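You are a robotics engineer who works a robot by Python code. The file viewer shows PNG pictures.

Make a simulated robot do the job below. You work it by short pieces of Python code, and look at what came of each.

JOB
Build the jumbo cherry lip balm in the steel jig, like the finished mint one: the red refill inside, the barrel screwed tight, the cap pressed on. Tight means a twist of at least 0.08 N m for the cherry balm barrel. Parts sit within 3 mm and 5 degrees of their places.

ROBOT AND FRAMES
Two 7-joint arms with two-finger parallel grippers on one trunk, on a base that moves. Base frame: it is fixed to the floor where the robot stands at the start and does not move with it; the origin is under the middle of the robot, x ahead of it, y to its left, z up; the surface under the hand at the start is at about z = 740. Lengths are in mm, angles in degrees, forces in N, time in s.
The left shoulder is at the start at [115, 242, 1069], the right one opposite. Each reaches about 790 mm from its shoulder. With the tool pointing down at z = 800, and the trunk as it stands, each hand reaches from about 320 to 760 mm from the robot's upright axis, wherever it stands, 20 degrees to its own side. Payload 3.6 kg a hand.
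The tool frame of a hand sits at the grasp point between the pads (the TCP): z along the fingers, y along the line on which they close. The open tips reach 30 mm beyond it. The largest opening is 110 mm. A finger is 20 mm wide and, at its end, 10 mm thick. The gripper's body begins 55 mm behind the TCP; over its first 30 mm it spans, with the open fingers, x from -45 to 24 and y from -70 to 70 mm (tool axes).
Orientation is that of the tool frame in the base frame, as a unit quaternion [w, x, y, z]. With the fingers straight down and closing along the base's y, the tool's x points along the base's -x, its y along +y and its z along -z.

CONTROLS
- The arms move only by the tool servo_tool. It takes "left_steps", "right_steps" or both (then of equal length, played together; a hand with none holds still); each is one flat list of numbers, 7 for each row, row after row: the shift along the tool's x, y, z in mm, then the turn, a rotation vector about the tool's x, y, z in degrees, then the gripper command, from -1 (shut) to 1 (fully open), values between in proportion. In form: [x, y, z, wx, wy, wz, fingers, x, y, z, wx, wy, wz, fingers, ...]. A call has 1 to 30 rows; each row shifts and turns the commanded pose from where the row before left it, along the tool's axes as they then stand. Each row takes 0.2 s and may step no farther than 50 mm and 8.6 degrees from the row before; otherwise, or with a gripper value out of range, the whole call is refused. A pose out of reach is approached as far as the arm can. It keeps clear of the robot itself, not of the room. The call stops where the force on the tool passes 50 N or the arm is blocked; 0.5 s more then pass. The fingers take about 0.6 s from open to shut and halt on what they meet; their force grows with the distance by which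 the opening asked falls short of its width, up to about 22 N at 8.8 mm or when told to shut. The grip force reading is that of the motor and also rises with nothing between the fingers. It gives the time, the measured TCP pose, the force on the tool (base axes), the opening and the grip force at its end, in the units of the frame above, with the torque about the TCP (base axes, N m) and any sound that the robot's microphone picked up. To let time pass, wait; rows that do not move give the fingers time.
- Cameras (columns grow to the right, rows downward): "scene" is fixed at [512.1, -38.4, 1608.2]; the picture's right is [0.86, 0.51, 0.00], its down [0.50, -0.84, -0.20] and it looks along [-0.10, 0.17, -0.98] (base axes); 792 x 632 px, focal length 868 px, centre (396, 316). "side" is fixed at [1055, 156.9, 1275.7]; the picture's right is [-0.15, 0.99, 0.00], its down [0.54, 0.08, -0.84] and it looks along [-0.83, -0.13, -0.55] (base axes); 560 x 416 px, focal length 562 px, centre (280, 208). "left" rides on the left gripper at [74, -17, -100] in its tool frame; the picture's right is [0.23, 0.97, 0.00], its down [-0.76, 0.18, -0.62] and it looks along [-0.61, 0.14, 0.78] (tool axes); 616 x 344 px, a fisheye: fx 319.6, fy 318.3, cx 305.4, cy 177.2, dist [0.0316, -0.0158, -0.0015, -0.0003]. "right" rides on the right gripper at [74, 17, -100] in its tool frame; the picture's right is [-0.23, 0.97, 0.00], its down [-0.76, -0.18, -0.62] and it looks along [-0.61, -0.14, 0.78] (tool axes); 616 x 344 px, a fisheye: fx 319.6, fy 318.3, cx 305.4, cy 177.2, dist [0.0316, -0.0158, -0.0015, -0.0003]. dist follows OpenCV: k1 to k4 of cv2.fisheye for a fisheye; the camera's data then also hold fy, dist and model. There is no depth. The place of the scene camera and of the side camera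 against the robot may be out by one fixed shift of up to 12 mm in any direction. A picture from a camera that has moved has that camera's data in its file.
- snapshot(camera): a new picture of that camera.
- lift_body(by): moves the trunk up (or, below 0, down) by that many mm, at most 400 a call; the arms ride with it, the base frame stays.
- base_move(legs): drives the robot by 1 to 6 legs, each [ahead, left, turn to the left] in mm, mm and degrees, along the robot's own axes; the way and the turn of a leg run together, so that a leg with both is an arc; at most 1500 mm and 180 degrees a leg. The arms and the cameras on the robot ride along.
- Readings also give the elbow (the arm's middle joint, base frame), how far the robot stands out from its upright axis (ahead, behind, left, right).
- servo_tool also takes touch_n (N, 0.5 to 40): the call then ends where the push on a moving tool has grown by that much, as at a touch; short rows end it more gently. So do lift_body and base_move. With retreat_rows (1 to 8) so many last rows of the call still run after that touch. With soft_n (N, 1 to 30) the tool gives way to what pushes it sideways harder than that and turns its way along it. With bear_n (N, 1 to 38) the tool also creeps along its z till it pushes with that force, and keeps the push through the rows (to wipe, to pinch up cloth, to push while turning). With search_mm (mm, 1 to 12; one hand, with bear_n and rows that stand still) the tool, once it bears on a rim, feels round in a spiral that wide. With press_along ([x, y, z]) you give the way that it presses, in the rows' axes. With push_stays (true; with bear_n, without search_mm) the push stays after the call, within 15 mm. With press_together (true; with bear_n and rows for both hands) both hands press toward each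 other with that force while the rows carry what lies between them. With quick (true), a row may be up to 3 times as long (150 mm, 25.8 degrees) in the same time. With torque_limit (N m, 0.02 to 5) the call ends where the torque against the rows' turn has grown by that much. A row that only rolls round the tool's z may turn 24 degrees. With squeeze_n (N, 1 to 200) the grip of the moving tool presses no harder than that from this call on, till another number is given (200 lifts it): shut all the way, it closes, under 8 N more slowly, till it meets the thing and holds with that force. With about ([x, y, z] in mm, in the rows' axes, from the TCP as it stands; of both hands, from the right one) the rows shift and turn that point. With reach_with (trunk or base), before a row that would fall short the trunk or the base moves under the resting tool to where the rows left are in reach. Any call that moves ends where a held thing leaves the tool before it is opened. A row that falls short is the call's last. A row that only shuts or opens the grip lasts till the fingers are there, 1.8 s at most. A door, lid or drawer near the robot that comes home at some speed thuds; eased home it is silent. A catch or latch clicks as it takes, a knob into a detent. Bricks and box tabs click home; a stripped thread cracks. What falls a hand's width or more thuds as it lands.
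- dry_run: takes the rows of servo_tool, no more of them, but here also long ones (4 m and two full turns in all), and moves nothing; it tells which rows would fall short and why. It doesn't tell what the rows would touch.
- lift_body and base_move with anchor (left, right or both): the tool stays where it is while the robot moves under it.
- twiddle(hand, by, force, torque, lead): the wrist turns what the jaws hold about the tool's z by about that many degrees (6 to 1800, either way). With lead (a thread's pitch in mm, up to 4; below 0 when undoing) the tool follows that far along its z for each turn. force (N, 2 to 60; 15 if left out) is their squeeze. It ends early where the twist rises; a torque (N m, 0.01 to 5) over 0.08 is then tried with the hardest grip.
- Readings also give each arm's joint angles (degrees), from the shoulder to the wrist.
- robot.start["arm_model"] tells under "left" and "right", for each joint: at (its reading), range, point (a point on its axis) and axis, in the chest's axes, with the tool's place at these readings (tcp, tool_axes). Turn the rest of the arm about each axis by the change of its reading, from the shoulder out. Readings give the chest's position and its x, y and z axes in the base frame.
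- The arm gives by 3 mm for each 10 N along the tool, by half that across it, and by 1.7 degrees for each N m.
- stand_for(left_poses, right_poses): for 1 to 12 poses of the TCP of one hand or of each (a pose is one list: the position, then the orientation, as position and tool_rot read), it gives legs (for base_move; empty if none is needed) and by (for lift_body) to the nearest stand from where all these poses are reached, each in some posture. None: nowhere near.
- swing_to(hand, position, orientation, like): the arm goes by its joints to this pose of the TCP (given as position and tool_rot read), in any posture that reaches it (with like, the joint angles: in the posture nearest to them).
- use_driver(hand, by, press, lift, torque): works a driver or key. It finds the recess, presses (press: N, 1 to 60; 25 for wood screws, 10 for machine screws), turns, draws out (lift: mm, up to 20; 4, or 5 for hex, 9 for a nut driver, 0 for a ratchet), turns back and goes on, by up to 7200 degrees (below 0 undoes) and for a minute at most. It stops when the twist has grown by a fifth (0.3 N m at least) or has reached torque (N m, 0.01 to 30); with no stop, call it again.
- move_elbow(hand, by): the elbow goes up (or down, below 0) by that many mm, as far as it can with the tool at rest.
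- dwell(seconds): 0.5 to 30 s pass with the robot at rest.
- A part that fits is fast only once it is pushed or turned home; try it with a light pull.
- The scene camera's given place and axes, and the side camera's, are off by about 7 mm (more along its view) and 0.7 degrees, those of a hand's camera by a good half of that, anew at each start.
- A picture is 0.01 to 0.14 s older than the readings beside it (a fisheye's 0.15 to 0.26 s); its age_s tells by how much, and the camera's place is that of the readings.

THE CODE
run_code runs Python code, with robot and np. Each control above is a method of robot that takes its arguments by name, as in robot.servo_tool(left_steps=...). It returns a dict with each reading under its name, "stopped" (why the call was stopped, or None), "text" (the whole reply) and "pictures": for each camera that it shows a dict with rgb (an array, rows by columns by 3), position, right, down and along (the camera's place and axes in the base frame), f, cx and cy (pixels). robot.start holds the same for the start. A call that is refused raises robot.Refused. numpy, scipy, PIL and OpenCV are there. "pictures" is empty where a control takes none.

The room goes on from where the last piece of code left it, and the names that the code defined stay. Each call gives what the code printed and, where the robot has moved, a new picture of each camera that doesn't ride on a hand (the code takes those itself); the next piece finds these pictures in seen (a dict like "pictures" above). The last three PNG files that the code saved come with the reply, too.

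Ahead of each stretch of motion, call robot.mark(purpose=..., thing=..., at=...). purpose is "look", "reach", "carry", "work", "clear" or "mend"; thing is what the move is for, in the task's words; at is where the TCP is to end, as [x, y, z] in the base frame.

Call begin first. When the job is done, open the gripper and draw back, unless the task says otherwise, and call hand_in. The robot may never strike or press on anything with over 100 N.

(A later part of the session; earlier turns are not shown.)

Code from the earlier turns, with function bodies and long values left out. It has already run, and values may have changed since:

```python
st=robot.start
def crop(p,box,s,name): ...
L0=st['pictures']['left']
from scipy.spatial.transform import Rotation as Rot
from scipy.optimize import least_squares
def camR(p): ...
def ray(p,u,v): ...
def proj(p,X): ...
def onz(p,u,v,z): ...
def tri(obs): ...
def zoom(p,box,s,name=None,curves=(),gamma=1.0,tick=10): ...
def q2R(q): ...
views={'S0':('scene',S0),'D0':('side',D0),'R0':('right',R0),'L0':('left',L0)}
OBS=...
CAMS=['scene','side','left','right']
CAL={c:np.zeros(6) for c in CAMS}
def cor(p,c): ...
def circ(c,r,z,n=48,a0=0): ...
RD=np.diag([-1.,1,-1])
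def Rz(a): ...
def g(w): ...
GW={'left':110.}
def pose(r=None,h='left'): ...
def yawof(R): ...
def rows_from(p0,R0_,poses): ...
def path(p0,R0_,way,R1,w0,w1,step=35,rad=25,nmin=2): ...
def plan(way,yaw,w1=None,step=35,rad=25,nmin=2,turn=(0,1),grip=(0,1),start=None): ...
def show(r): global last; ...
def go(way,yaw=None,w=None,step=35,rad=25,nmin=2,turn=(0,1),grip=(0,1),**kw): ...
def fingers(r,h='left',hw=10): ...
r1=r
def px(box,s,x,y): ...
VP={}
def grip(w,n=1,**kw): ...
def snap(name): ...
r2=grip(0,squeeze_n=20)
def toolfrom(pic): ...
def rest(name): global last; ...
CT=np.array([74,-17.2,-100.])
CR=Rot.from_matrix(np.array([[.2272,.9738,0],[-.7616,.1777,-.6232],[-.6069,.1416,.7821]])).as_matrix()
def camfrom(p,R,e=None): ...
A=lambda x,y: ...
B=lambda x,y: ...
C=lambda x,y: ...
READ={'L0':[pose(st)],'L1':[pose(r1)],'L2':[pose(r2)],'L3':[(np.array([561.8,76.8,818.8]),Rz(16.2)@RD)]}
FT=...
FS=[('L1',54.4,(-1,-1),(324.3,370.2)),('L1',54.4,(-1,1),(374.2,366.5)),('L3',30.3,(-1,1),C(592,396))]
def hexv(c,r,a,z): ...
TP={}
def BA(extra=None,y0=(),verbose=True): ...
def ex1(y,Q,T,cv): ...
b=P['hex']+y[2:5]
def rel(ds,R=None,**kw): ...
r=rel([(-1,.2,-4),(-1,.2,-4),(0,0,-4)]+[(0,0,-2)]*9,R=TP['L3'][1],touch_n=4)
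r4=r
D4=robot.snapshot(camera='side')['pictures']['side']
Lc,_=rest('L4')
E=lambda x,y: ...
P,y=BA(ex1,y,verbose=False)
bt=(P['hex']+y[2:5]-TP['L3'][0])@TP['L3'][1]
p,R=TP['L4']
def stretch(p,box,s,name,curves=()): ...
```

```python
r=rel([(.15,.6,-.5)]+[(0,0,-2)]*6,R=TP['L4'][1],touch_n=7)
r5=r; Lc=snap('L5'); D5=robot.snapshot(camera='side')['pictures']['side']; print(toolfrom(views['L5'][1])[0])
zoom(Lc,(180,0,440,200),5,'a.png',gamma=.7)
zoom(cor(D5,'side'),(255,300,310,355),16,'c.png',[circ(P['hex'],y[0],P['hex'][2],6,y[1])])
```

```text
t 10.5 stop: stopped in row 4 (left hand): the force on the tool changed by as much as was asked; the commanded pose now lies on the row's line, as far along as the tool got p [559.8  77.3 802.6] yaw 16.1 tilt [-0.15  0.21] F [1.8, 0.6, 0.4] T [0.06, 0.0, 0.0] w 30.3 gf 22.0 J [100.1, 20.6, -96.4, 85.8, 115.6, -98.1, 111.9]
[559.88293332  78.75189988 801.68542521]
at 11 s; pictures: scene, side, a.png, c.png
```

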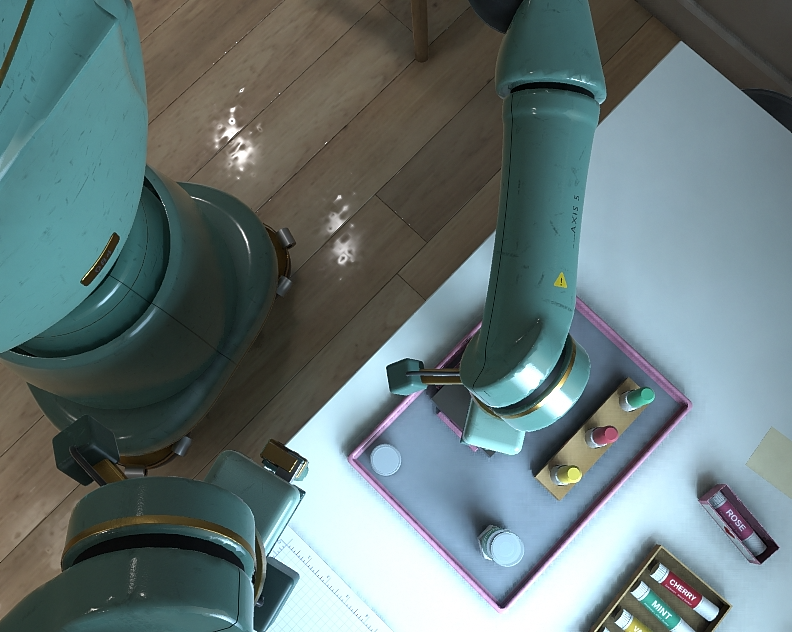

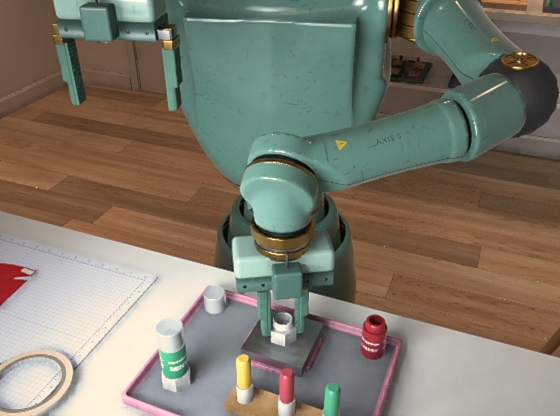

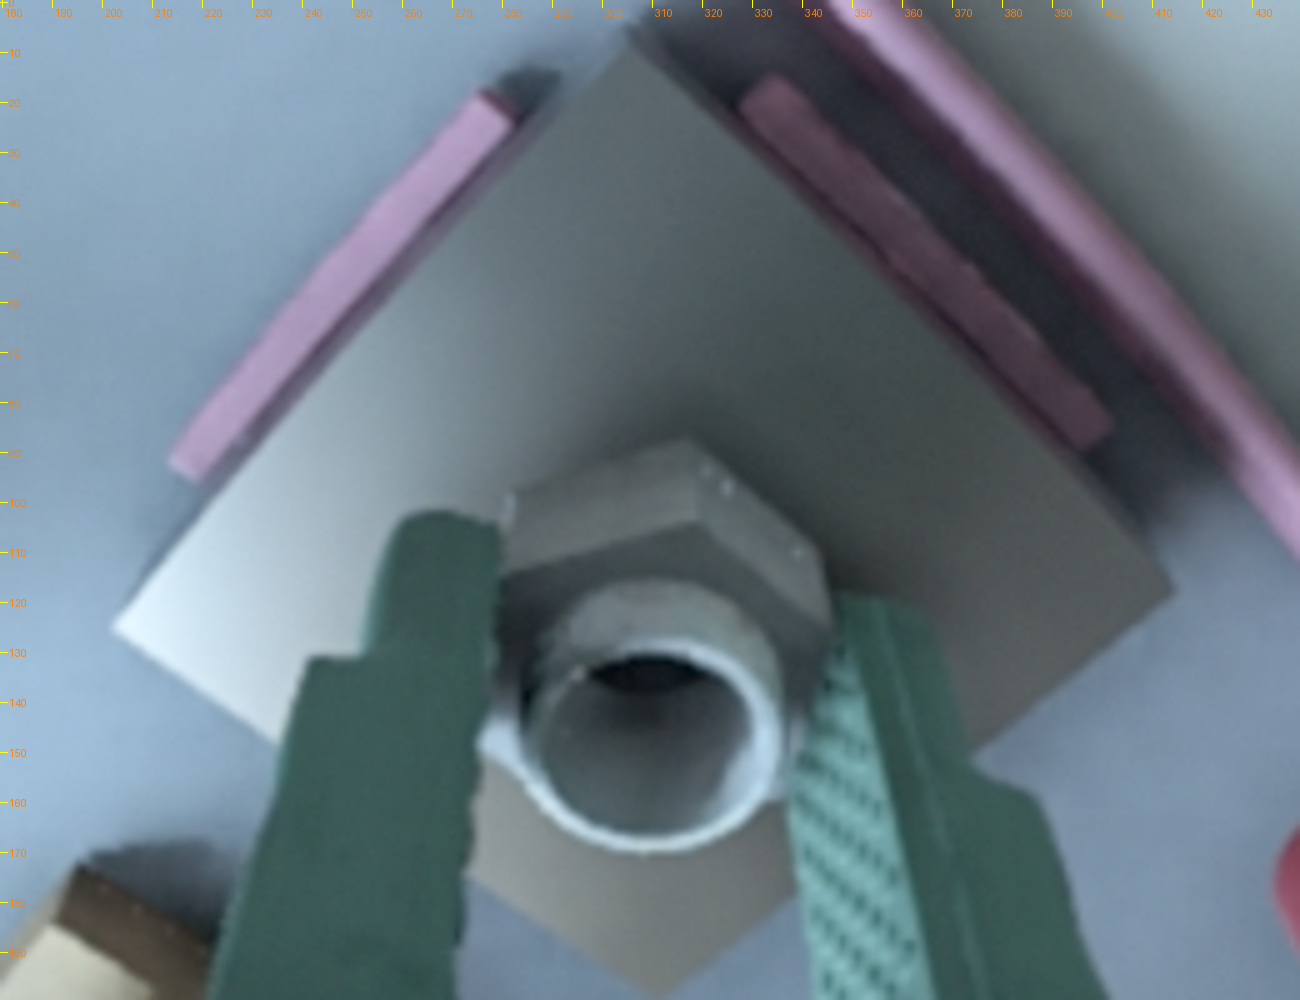

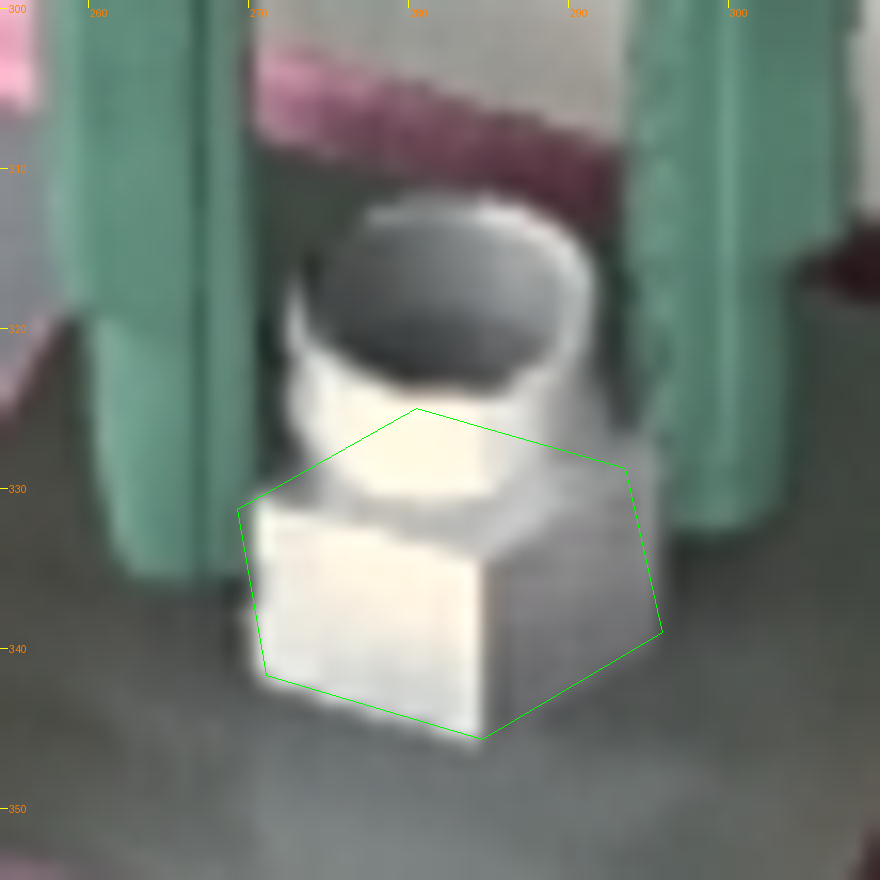

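```python
robot.mark(purpose='work',thing='seat the hex base in the steel jig',at=[560,78,794])
r=rel([(0,0,0)]*5,bear_n=10,search_mm=2.5); print(r['text'][:600])
r5=r; Lc=snap('L5'); D5=robot.snapshot(camera='side')['pictures']['side']; print(toolfrom(views['L5'][1])[0])
zoom(Lc,(180,0,440,220),5,'a.png',gamma=.7)
zoom(cor(D5,'side'),(255,300,310,355),16,'c.png',[circ(P['hex'],y[0],P['hex'][2],6,y[1])])
```

```text
t 18.0 stop: stopped in row 5 (left hand): it sank and bears again, or is held from two sides; the commanded pose is now the measured one p [560.6  78.3 794.5] yaw 16.3 tilt [-0.55 -0.19] F [-0.8, 0.8, 0.5] T [-0.04, 0.0, 0.0] w 30.3 gf 21.9 J [99.1, 20.5, -96.3, 84.6, 115.0, -97.3, 110.7]
clock: 18.0
left_position: [560.6, 78.3, 794.5]
left_tool_rot: [-0.005, -0.142, 0.99, -0.001]
left_force: [-0.8, 0.8, 0.5]
left_mean force: [0.87, 0.53, 7.11]
left_ft_torque: [-0.04, 0.0, 0.0]
left_grip_width: 30.3
left_grasp_force: 21.9
left_joint angles: [99.1, 20.5, -96.3, 84.6, 115.0, -97.3, 110.7]
left_elbow: [411.5, 324.6, 1031.2]
right_position: [457.7, -127.4, 1046.3]
right_tool_rot: [-0.001, 0.0, 1.0, 0.001]
right_force: [0.0, 0.4, -0.5]
right_mean force: [-0.09, 0.0, -0.05]
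right_ft_torque: [0.0, 0.01, 0.05]
right_grip_width: 110.2
right_grasp_force: 0.1
right_joint angles: [138.4, 3
[562.41261959  79.49055123 793.51074333]
at 18 s; pictures: scene, side, a.png, c.png
```

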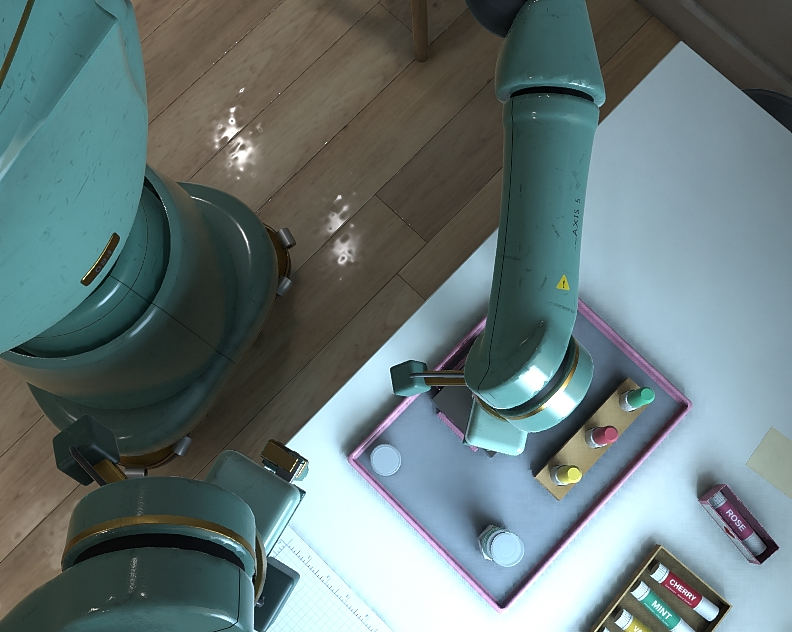

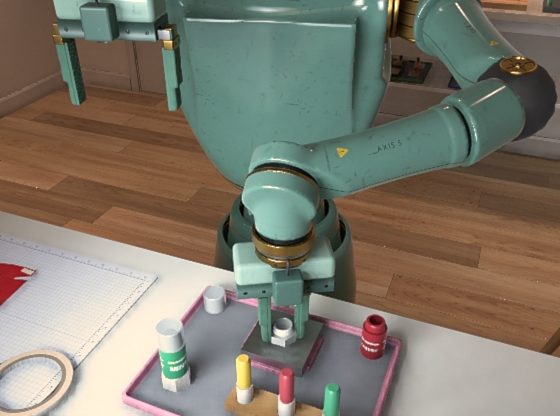

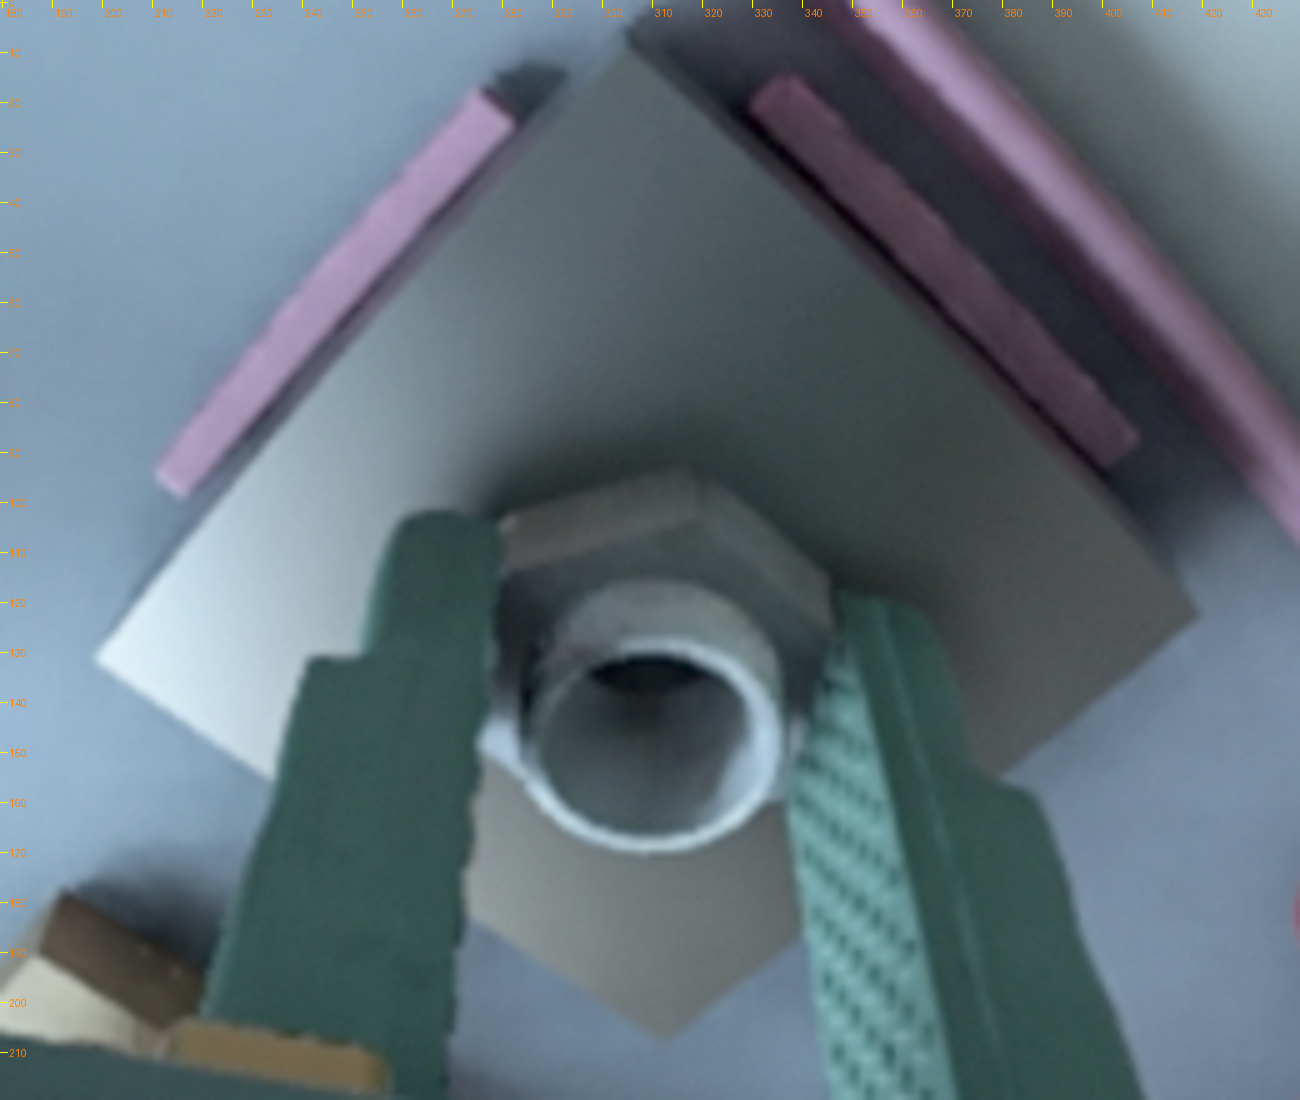

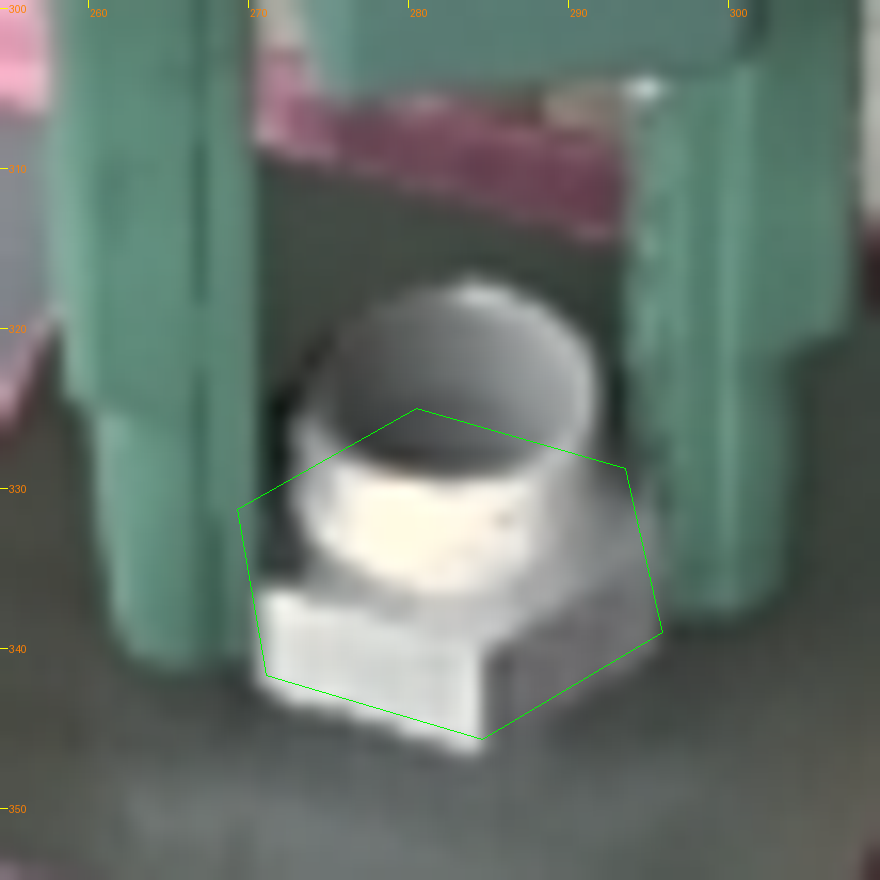

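```python
READ['L5']=[pose(r5)]
pc=toolfrom(views['L5'][1]); start=((pose(r5)[0]+pc[0])/2,Rot.from_matrix([pose(r5)[1],pc[1]]).mean().as_matrix())
robot.mark(purpose='clear',thing='white hex base',at=[561,79,830])
grip(40,2)
robot.mark(purpose='reach',thing='red refill',at=[666.8,98.4,820])
r6=go([(561.5,79,866),(666.8,98.4,866),(666.8,98.4,820)],16.5,34,step=30,rad=28,grip=(.3,.7),start=start)
```

```text
t 18.7 stop: None p [562.4  78.3 794.4] yaw 16.3 tilt [-0.55 -0.19] F [1.0, 0.5, -0.4] T [0.04, -0.01, 0.0] w 40.4 gf 0.1 J [99.0, 20.4, -96.2, 84.4, 115.0, -97.3, 110.6]
t 21.2 stop: None p [665.6  96.5 819.8] yaw 16.4 tilt [-0.24  0.08] F [-0.9, 0.3, -1.0] T [0.0, -0.01, 0.01] w 34.6 gf 0.0 J [99.8, 8.2, -91.2, 47.5, 119.3, -102.5, 87.7]
at 21 s; pictures: scene, side
```

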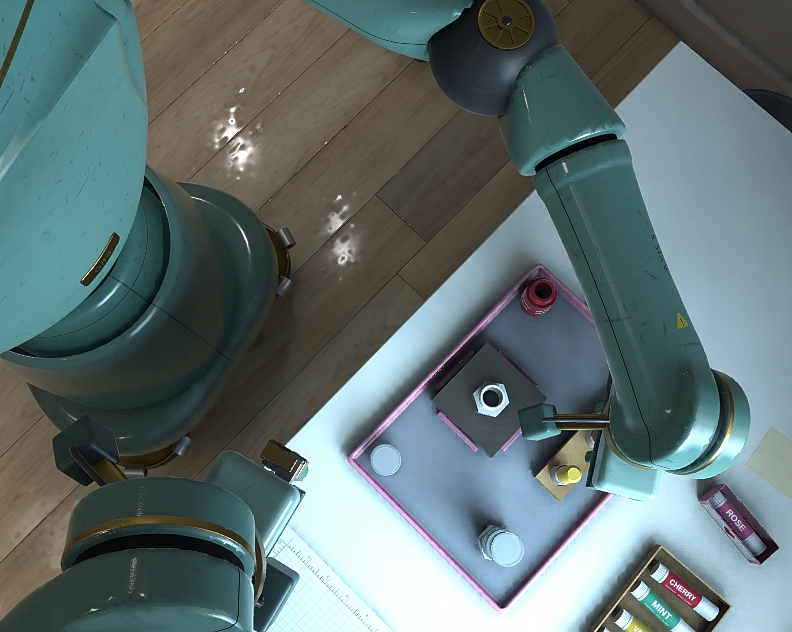

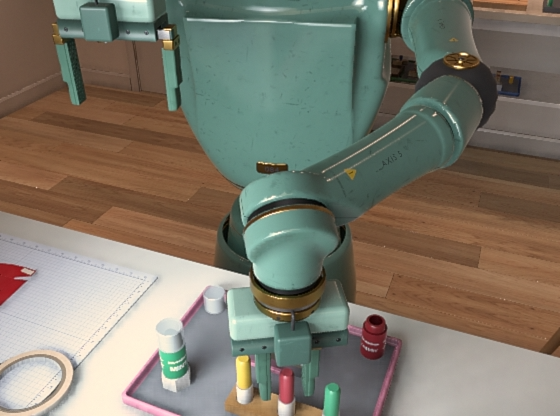

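```python
Lc,_=rest('L6'); READ['L6']=[pose(r6)]; S6=seen['scene']; D6=seen['side']
c0=camfrom(np.zeros(3),RD); c0['rgb']=Lc['rgb']
zoom(c0,(200,40,430,240),5,'a.png',[circ((0,0),7.5,-2),circ((0,0),9,-43),circ((0,0),9,-63)],gamma=.8)
zoom(Lc,(0,0,616,344),2.4,'b.png',[P[k][None] for k in P],tick=50,gamma=.8)
zoom(cor(S6,'scene'),(420,330,560,470),8,'c.png',[P[k][None] for k in P]+[circ(P['hex'],9.5,781)],gamma=.8)
```

```text
rest [666.42  99.03 818.49] yaw 16.23 tilt [-0.3  -0.09]
at 21 s; pictures: a.png, b.png, c.png
```

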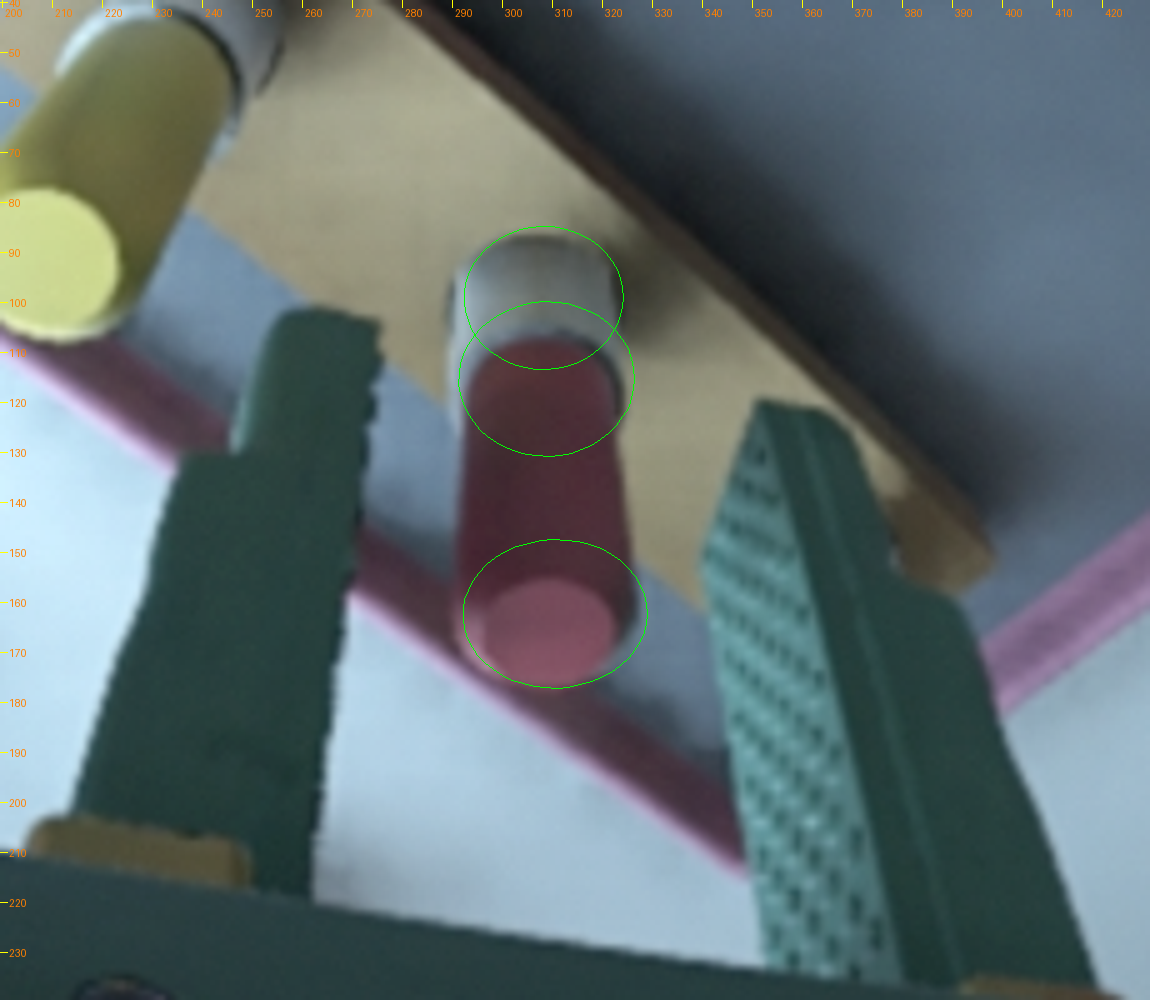

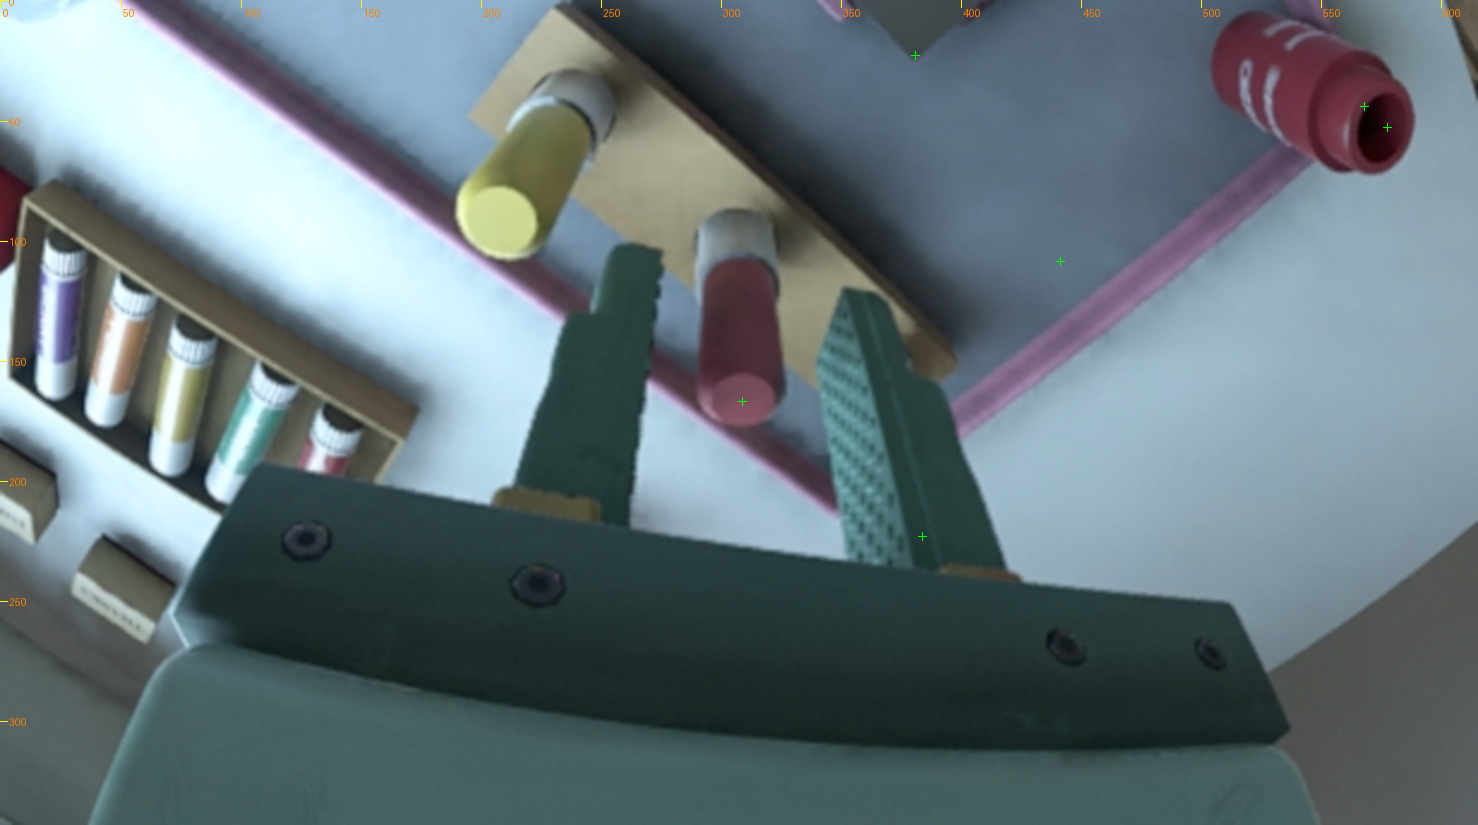

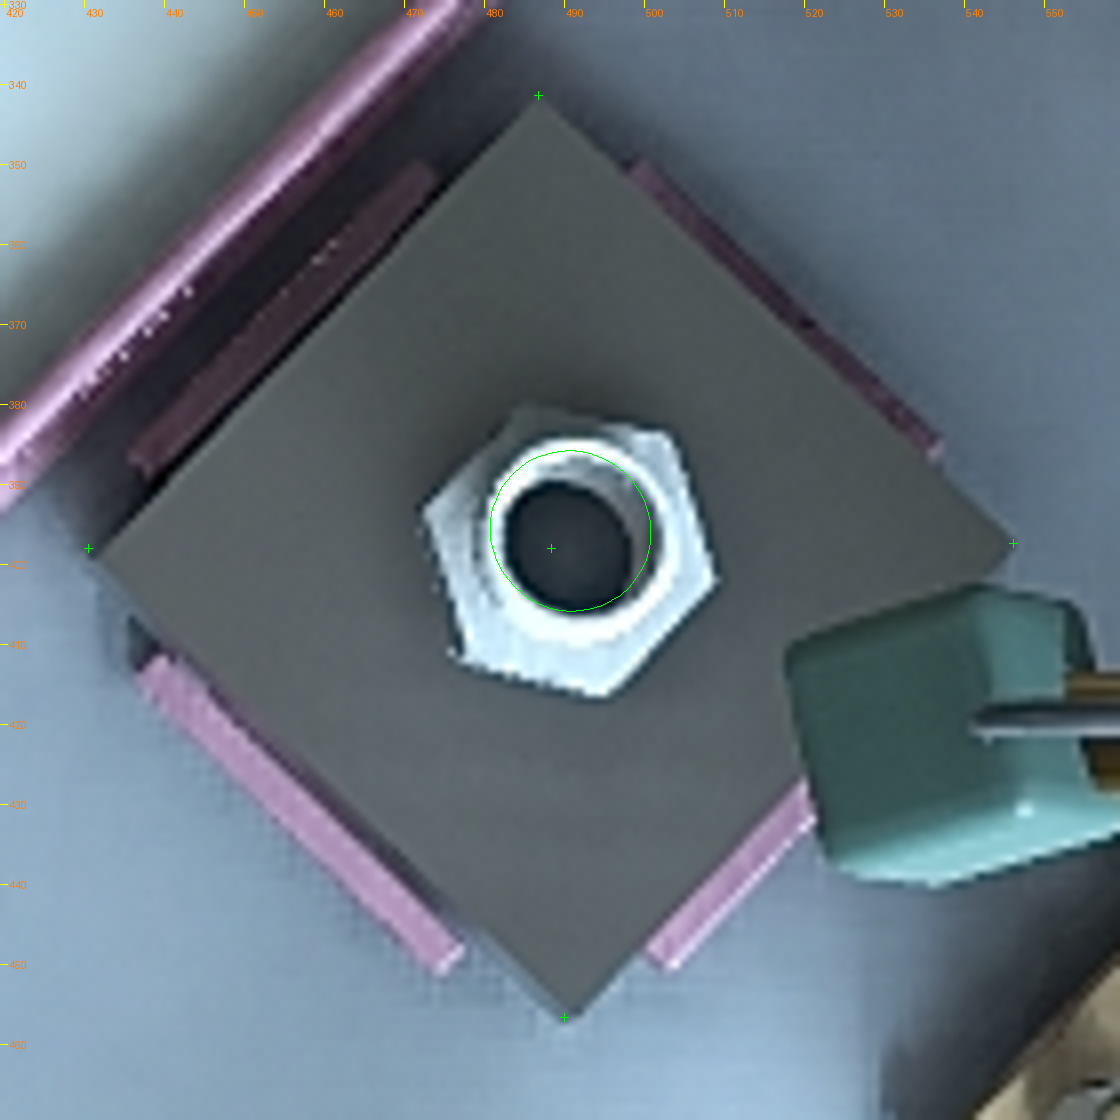

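```python
r=grip(0,squeeze_n=10)
assert 11<r['left_grip_width']<17
robot.mark(purpose='carry',thing='red refill into the base',at=[561,78.5,828])
start=(np.array([666.3,98.6,819.2]),Rot.from_matrix([pose(r6)[1],toolfrom(views['L6'][1])[1],pose(r)[1]]).mean().as_matrix())
r7=go([(666.3,98.6,872),(561,78.5,872),(561,78.5,865)],16.4,step=22,rad=22,start=start)
```

```text
t 22.5 stop: None p [666.3  97.2 818.6] yaw 16.1 tilt [ 0.13 -0.1 ] F [-0.8, -1.3, 1.1] T [0.05, -0.04, -0.01] w 15.2 gf 8.6 J [99.7, 8.7, -91.2, 48.4, 118.8, -102.1, 87.9]
t 25.0 stop: None p [562.1  77.9 865.5] yaw 16.8 tilt [-0.15  0.21] F [-0.8, 0.9, 0.0] T [0.0, -0.02, -0.02] w 15.2 gf 8.1 J [106.9, 21.3, -94.4, 87.1, 124.5, -104.6, 115.4]
at 25 s; pictures: scene, side
```

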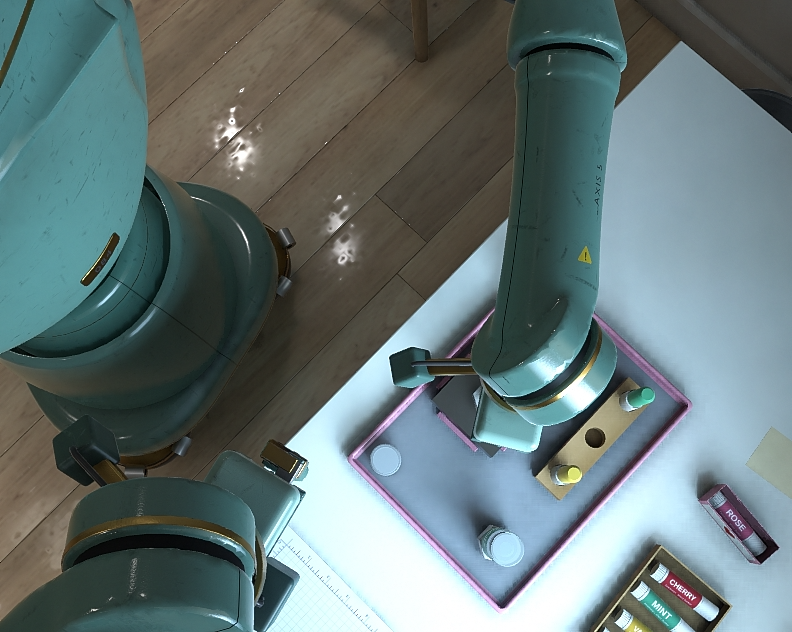

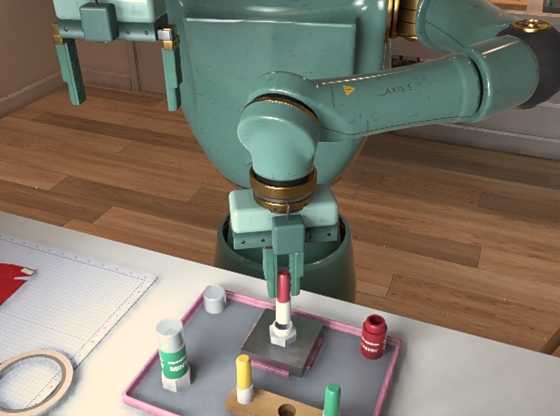

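```python
Lc,_=rest('L7'); READ['L7']=[pose(r7)]; D7=seen['side']
zoom(Lc,(250,30,370,190),7,'a.png',gamma=.7)
zoom(Lc,(0,0,616,344),2.4,'b.png',[P[k][None] for k in P],tick=50,gamma=.8)
zoom(D7,(250,255,320,355),11,'c.png',gamma=1.1)
```

```text
rest [562.51  78.31 865.63] yaw 16.88 tilt [-0.06  0.15]
at 25 s; pictures: a.png, b.png, c.png
```

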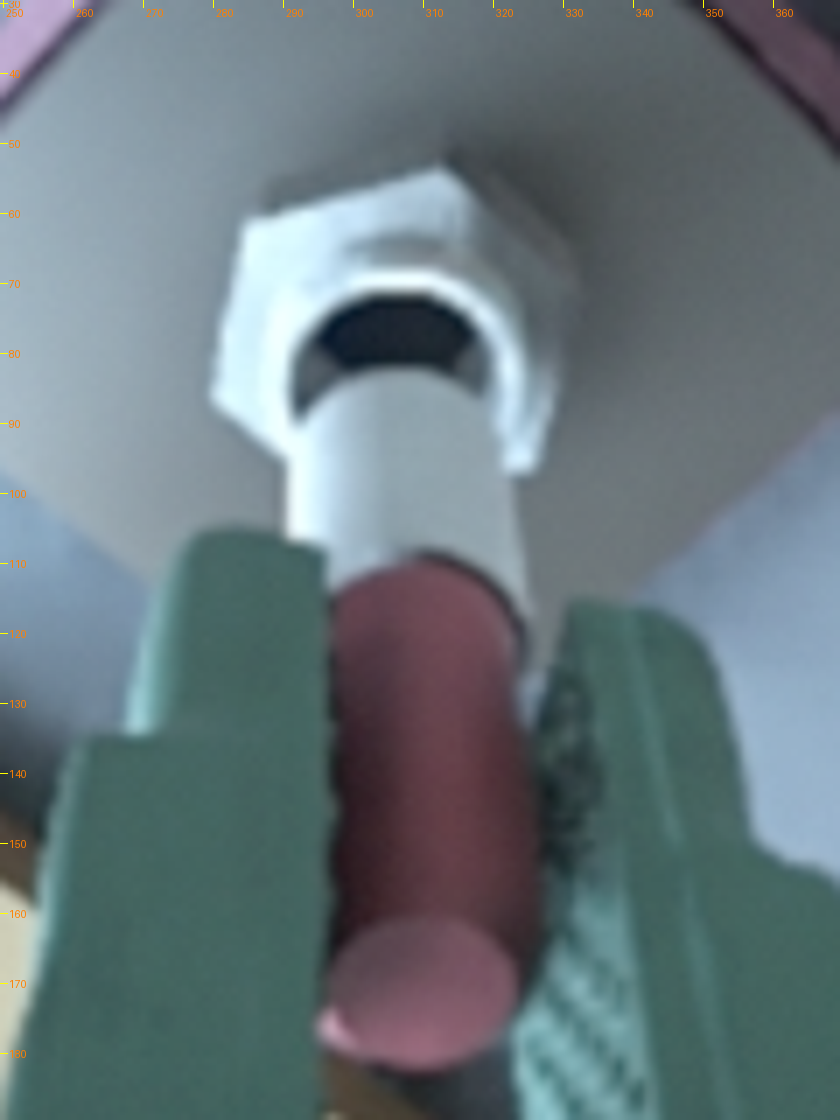

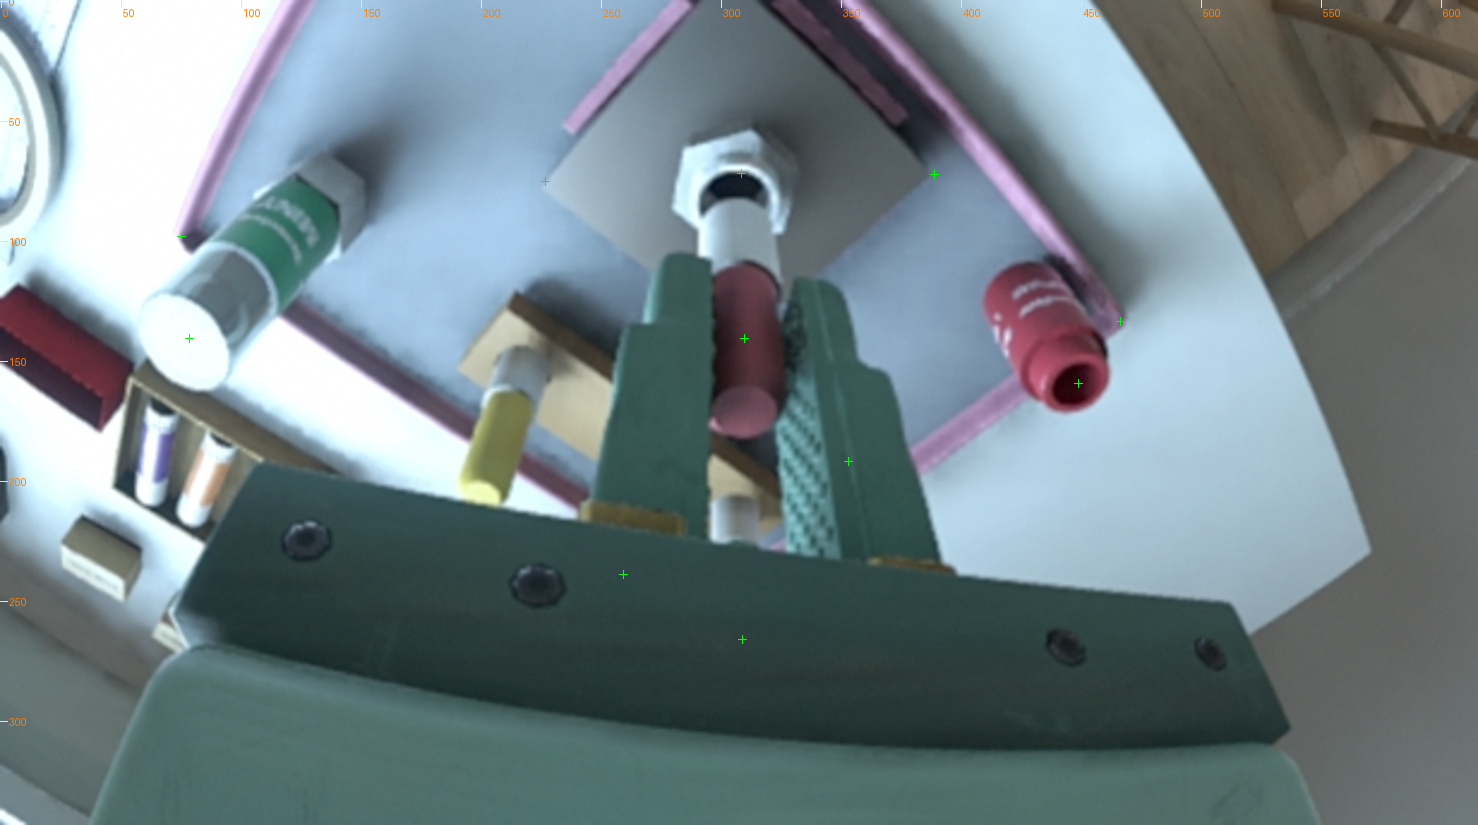

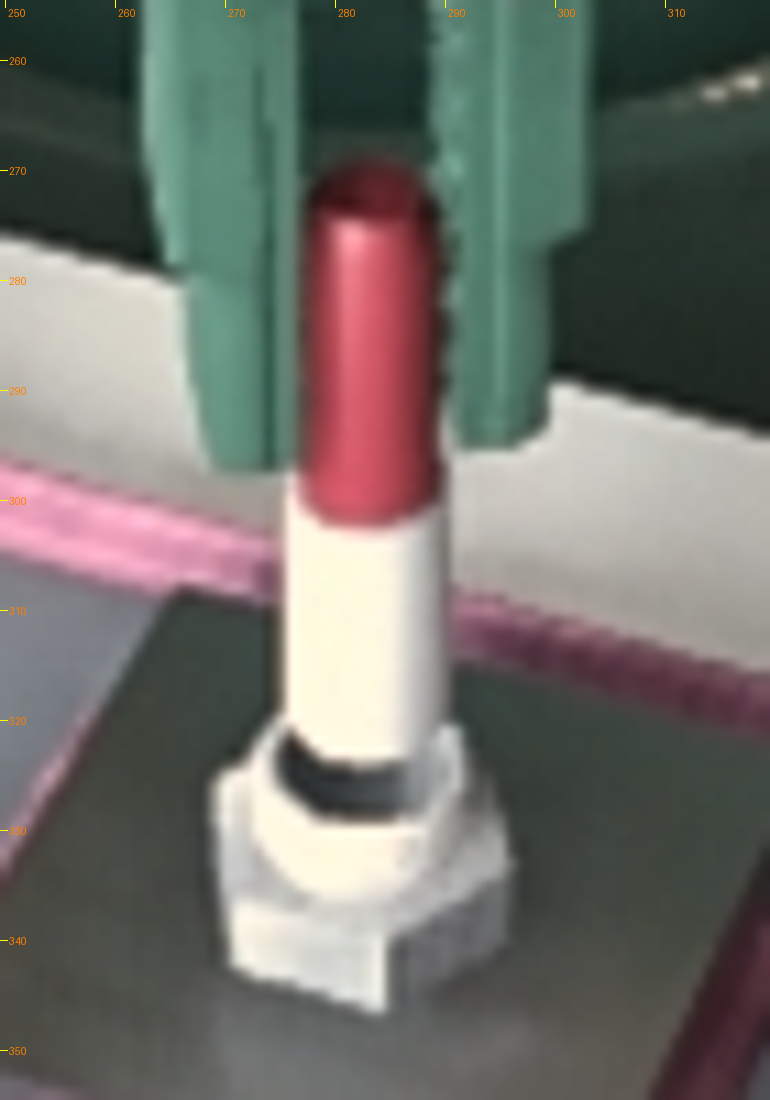

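```python
def fitcirc(obs,x0,rp=None):
    def f(x):
        r=[np.linalg.norm(onz(c,*uv,x[2])[:2]-x[:2])-x[3] for c,pts in obs for uv in pts]
        if rp: r.append((x[3]-rp[0])*rp[1])
        return r
    s=least_squares(f,x0); return s.x,np.abs(s.fun).max()
Dc=cor(D7,'side')
H=lambda l:[px((250,30),7,*q) for q in l]; Sd=lambda l:[px((250,255),11,*q) for q in l]
bo=fitcirc([(Lc,H([(293,400),(295,368),(318,325),(355,300),(395,292),(440,300),(475,330),(492,370)])),(Dc,Sd([(276,760),(285,788),(315,811),(355,819),(395,814),(430,790),(447,760)]))],[561,78,781,9.5])
fo=fitcirc([(Lc,H([(300,418),(330,387),(365,371),(400,366),(440,374),(480,398)])),(Dc,Sd([(290,730),(310,752),(345,762),(375,763),(410,755),(440,728)]))],[561,78,791,9],(9,1))
tp=tri([(Lc,*H([(422,988)])[0]),(Dc,*Sd([(370,190)])[0])])
print(bo,fo,tp,fo[0]-bo[0])
cs=[circ(bo[0],bo[0][3],bo[0][2]),circ(fo[0],fo[0][3],fo[0][2]),circ(fo[0],fo[0][3],fo[0][2]+32)]
zoom(Lc,(270,45,345,135),10,'a.png',cs,gamma=1); zoom(Dc,(260,290,305,350),14,'c.png',cs,gamma=1.3)
```

```text
(array([562.48664519,  77.81413197, 783.03781618,   9.37915816]), np.float64(1.0224977897343557)) (array([564.5773839 ,  78.88147242, 793.45663896,   9.20408974]), np.float64(0.41193737522885243)) (array([564.55063724,  79.55021506, 865.92632737]), [array([1. , 0.2]), array([-0.3,  0.1])]) [ 2.09073871  1.06734045 10.41882279 -0.17506842]
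at 25 s; pictures: a.png, c.png
```

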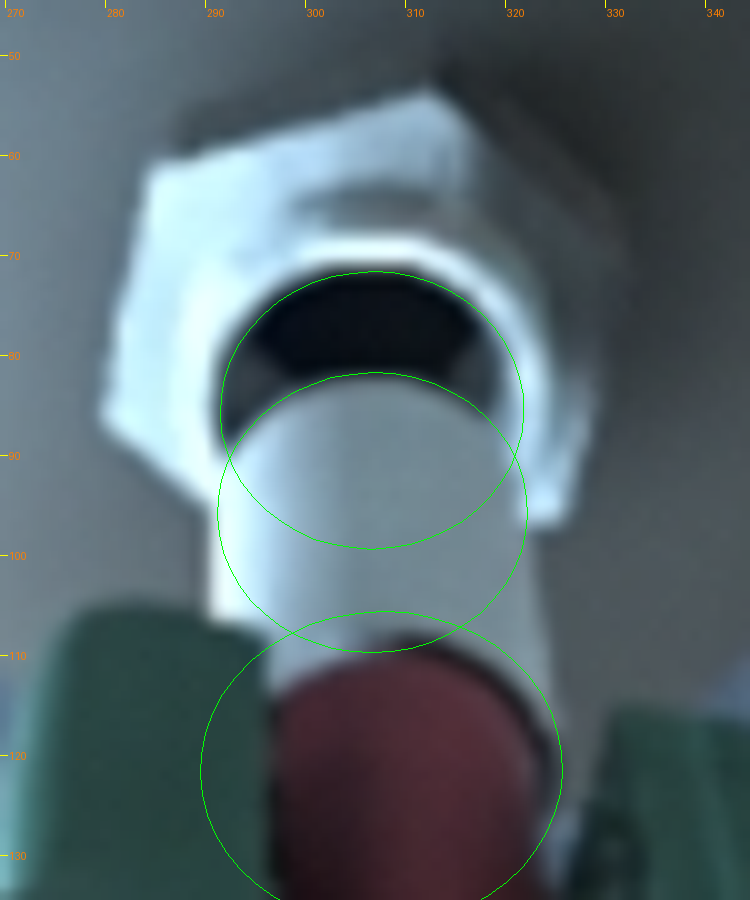

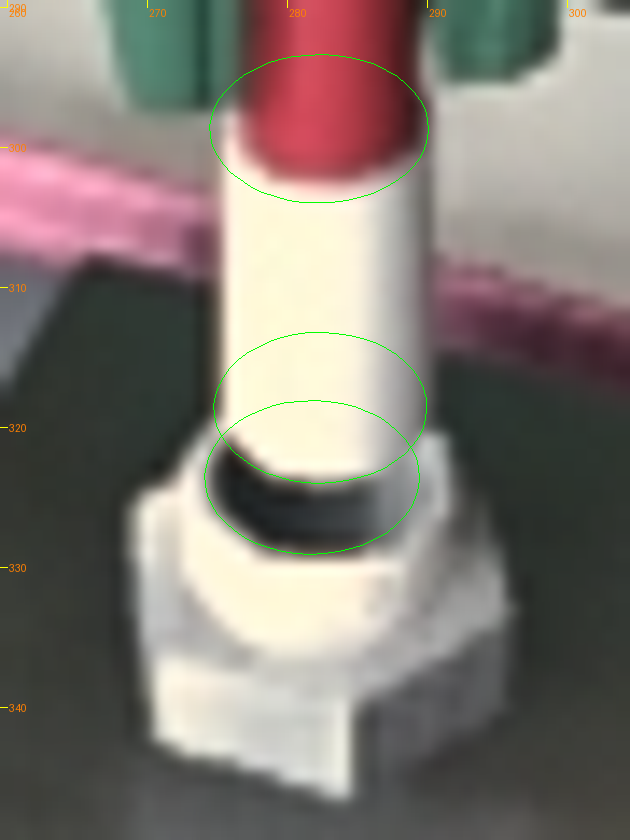

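```python
Rm=Rot.from_matrix([pose(r7)[1],toolfrom(views['L7'][1])[1]]).mean().as_matrix()
r8=rel([(-1,-.5,-3),(-.95,-.5,-3),(0,0,-2),(0,0,-2),(0,0,-2),(0,0,-3)]+[(0,0,-4)]*4+[(0,0,-2)]*6,R=Rm,touch_n=3.5)
Lc=snap('L8'); D8=robot.snapshot(camera='side')['pictures']['side']; print(toolfrom(views['L8'][1])[0])
zoom(Lc,(250,30,370,190),6,'a.png',gamma=.7)
zoom(D8,(250,255,320,355),9,'c.png',gamma=1.1)
```

```text
t 28.3 stop: stopped in row 14 (left hand): the force on the tool changed by as much as was asked; the commanded pose now lies on the row's line, as far along as the tool got p [559.5  77.  831. ] yaw 16.8 tilt [-0.02  0.11] F [-0.1, -0.6, 1.5] T [-0.03, -0.04, 0.02] w 15.2 gf 8.9 J [103.0, 21.1, -95.1, 87.1, 119.3, -101.3, 114.3]
[558.41836106  78.38470181 831.19148237]
at 28 s; pictures: scene, side, a.png, c.png
```

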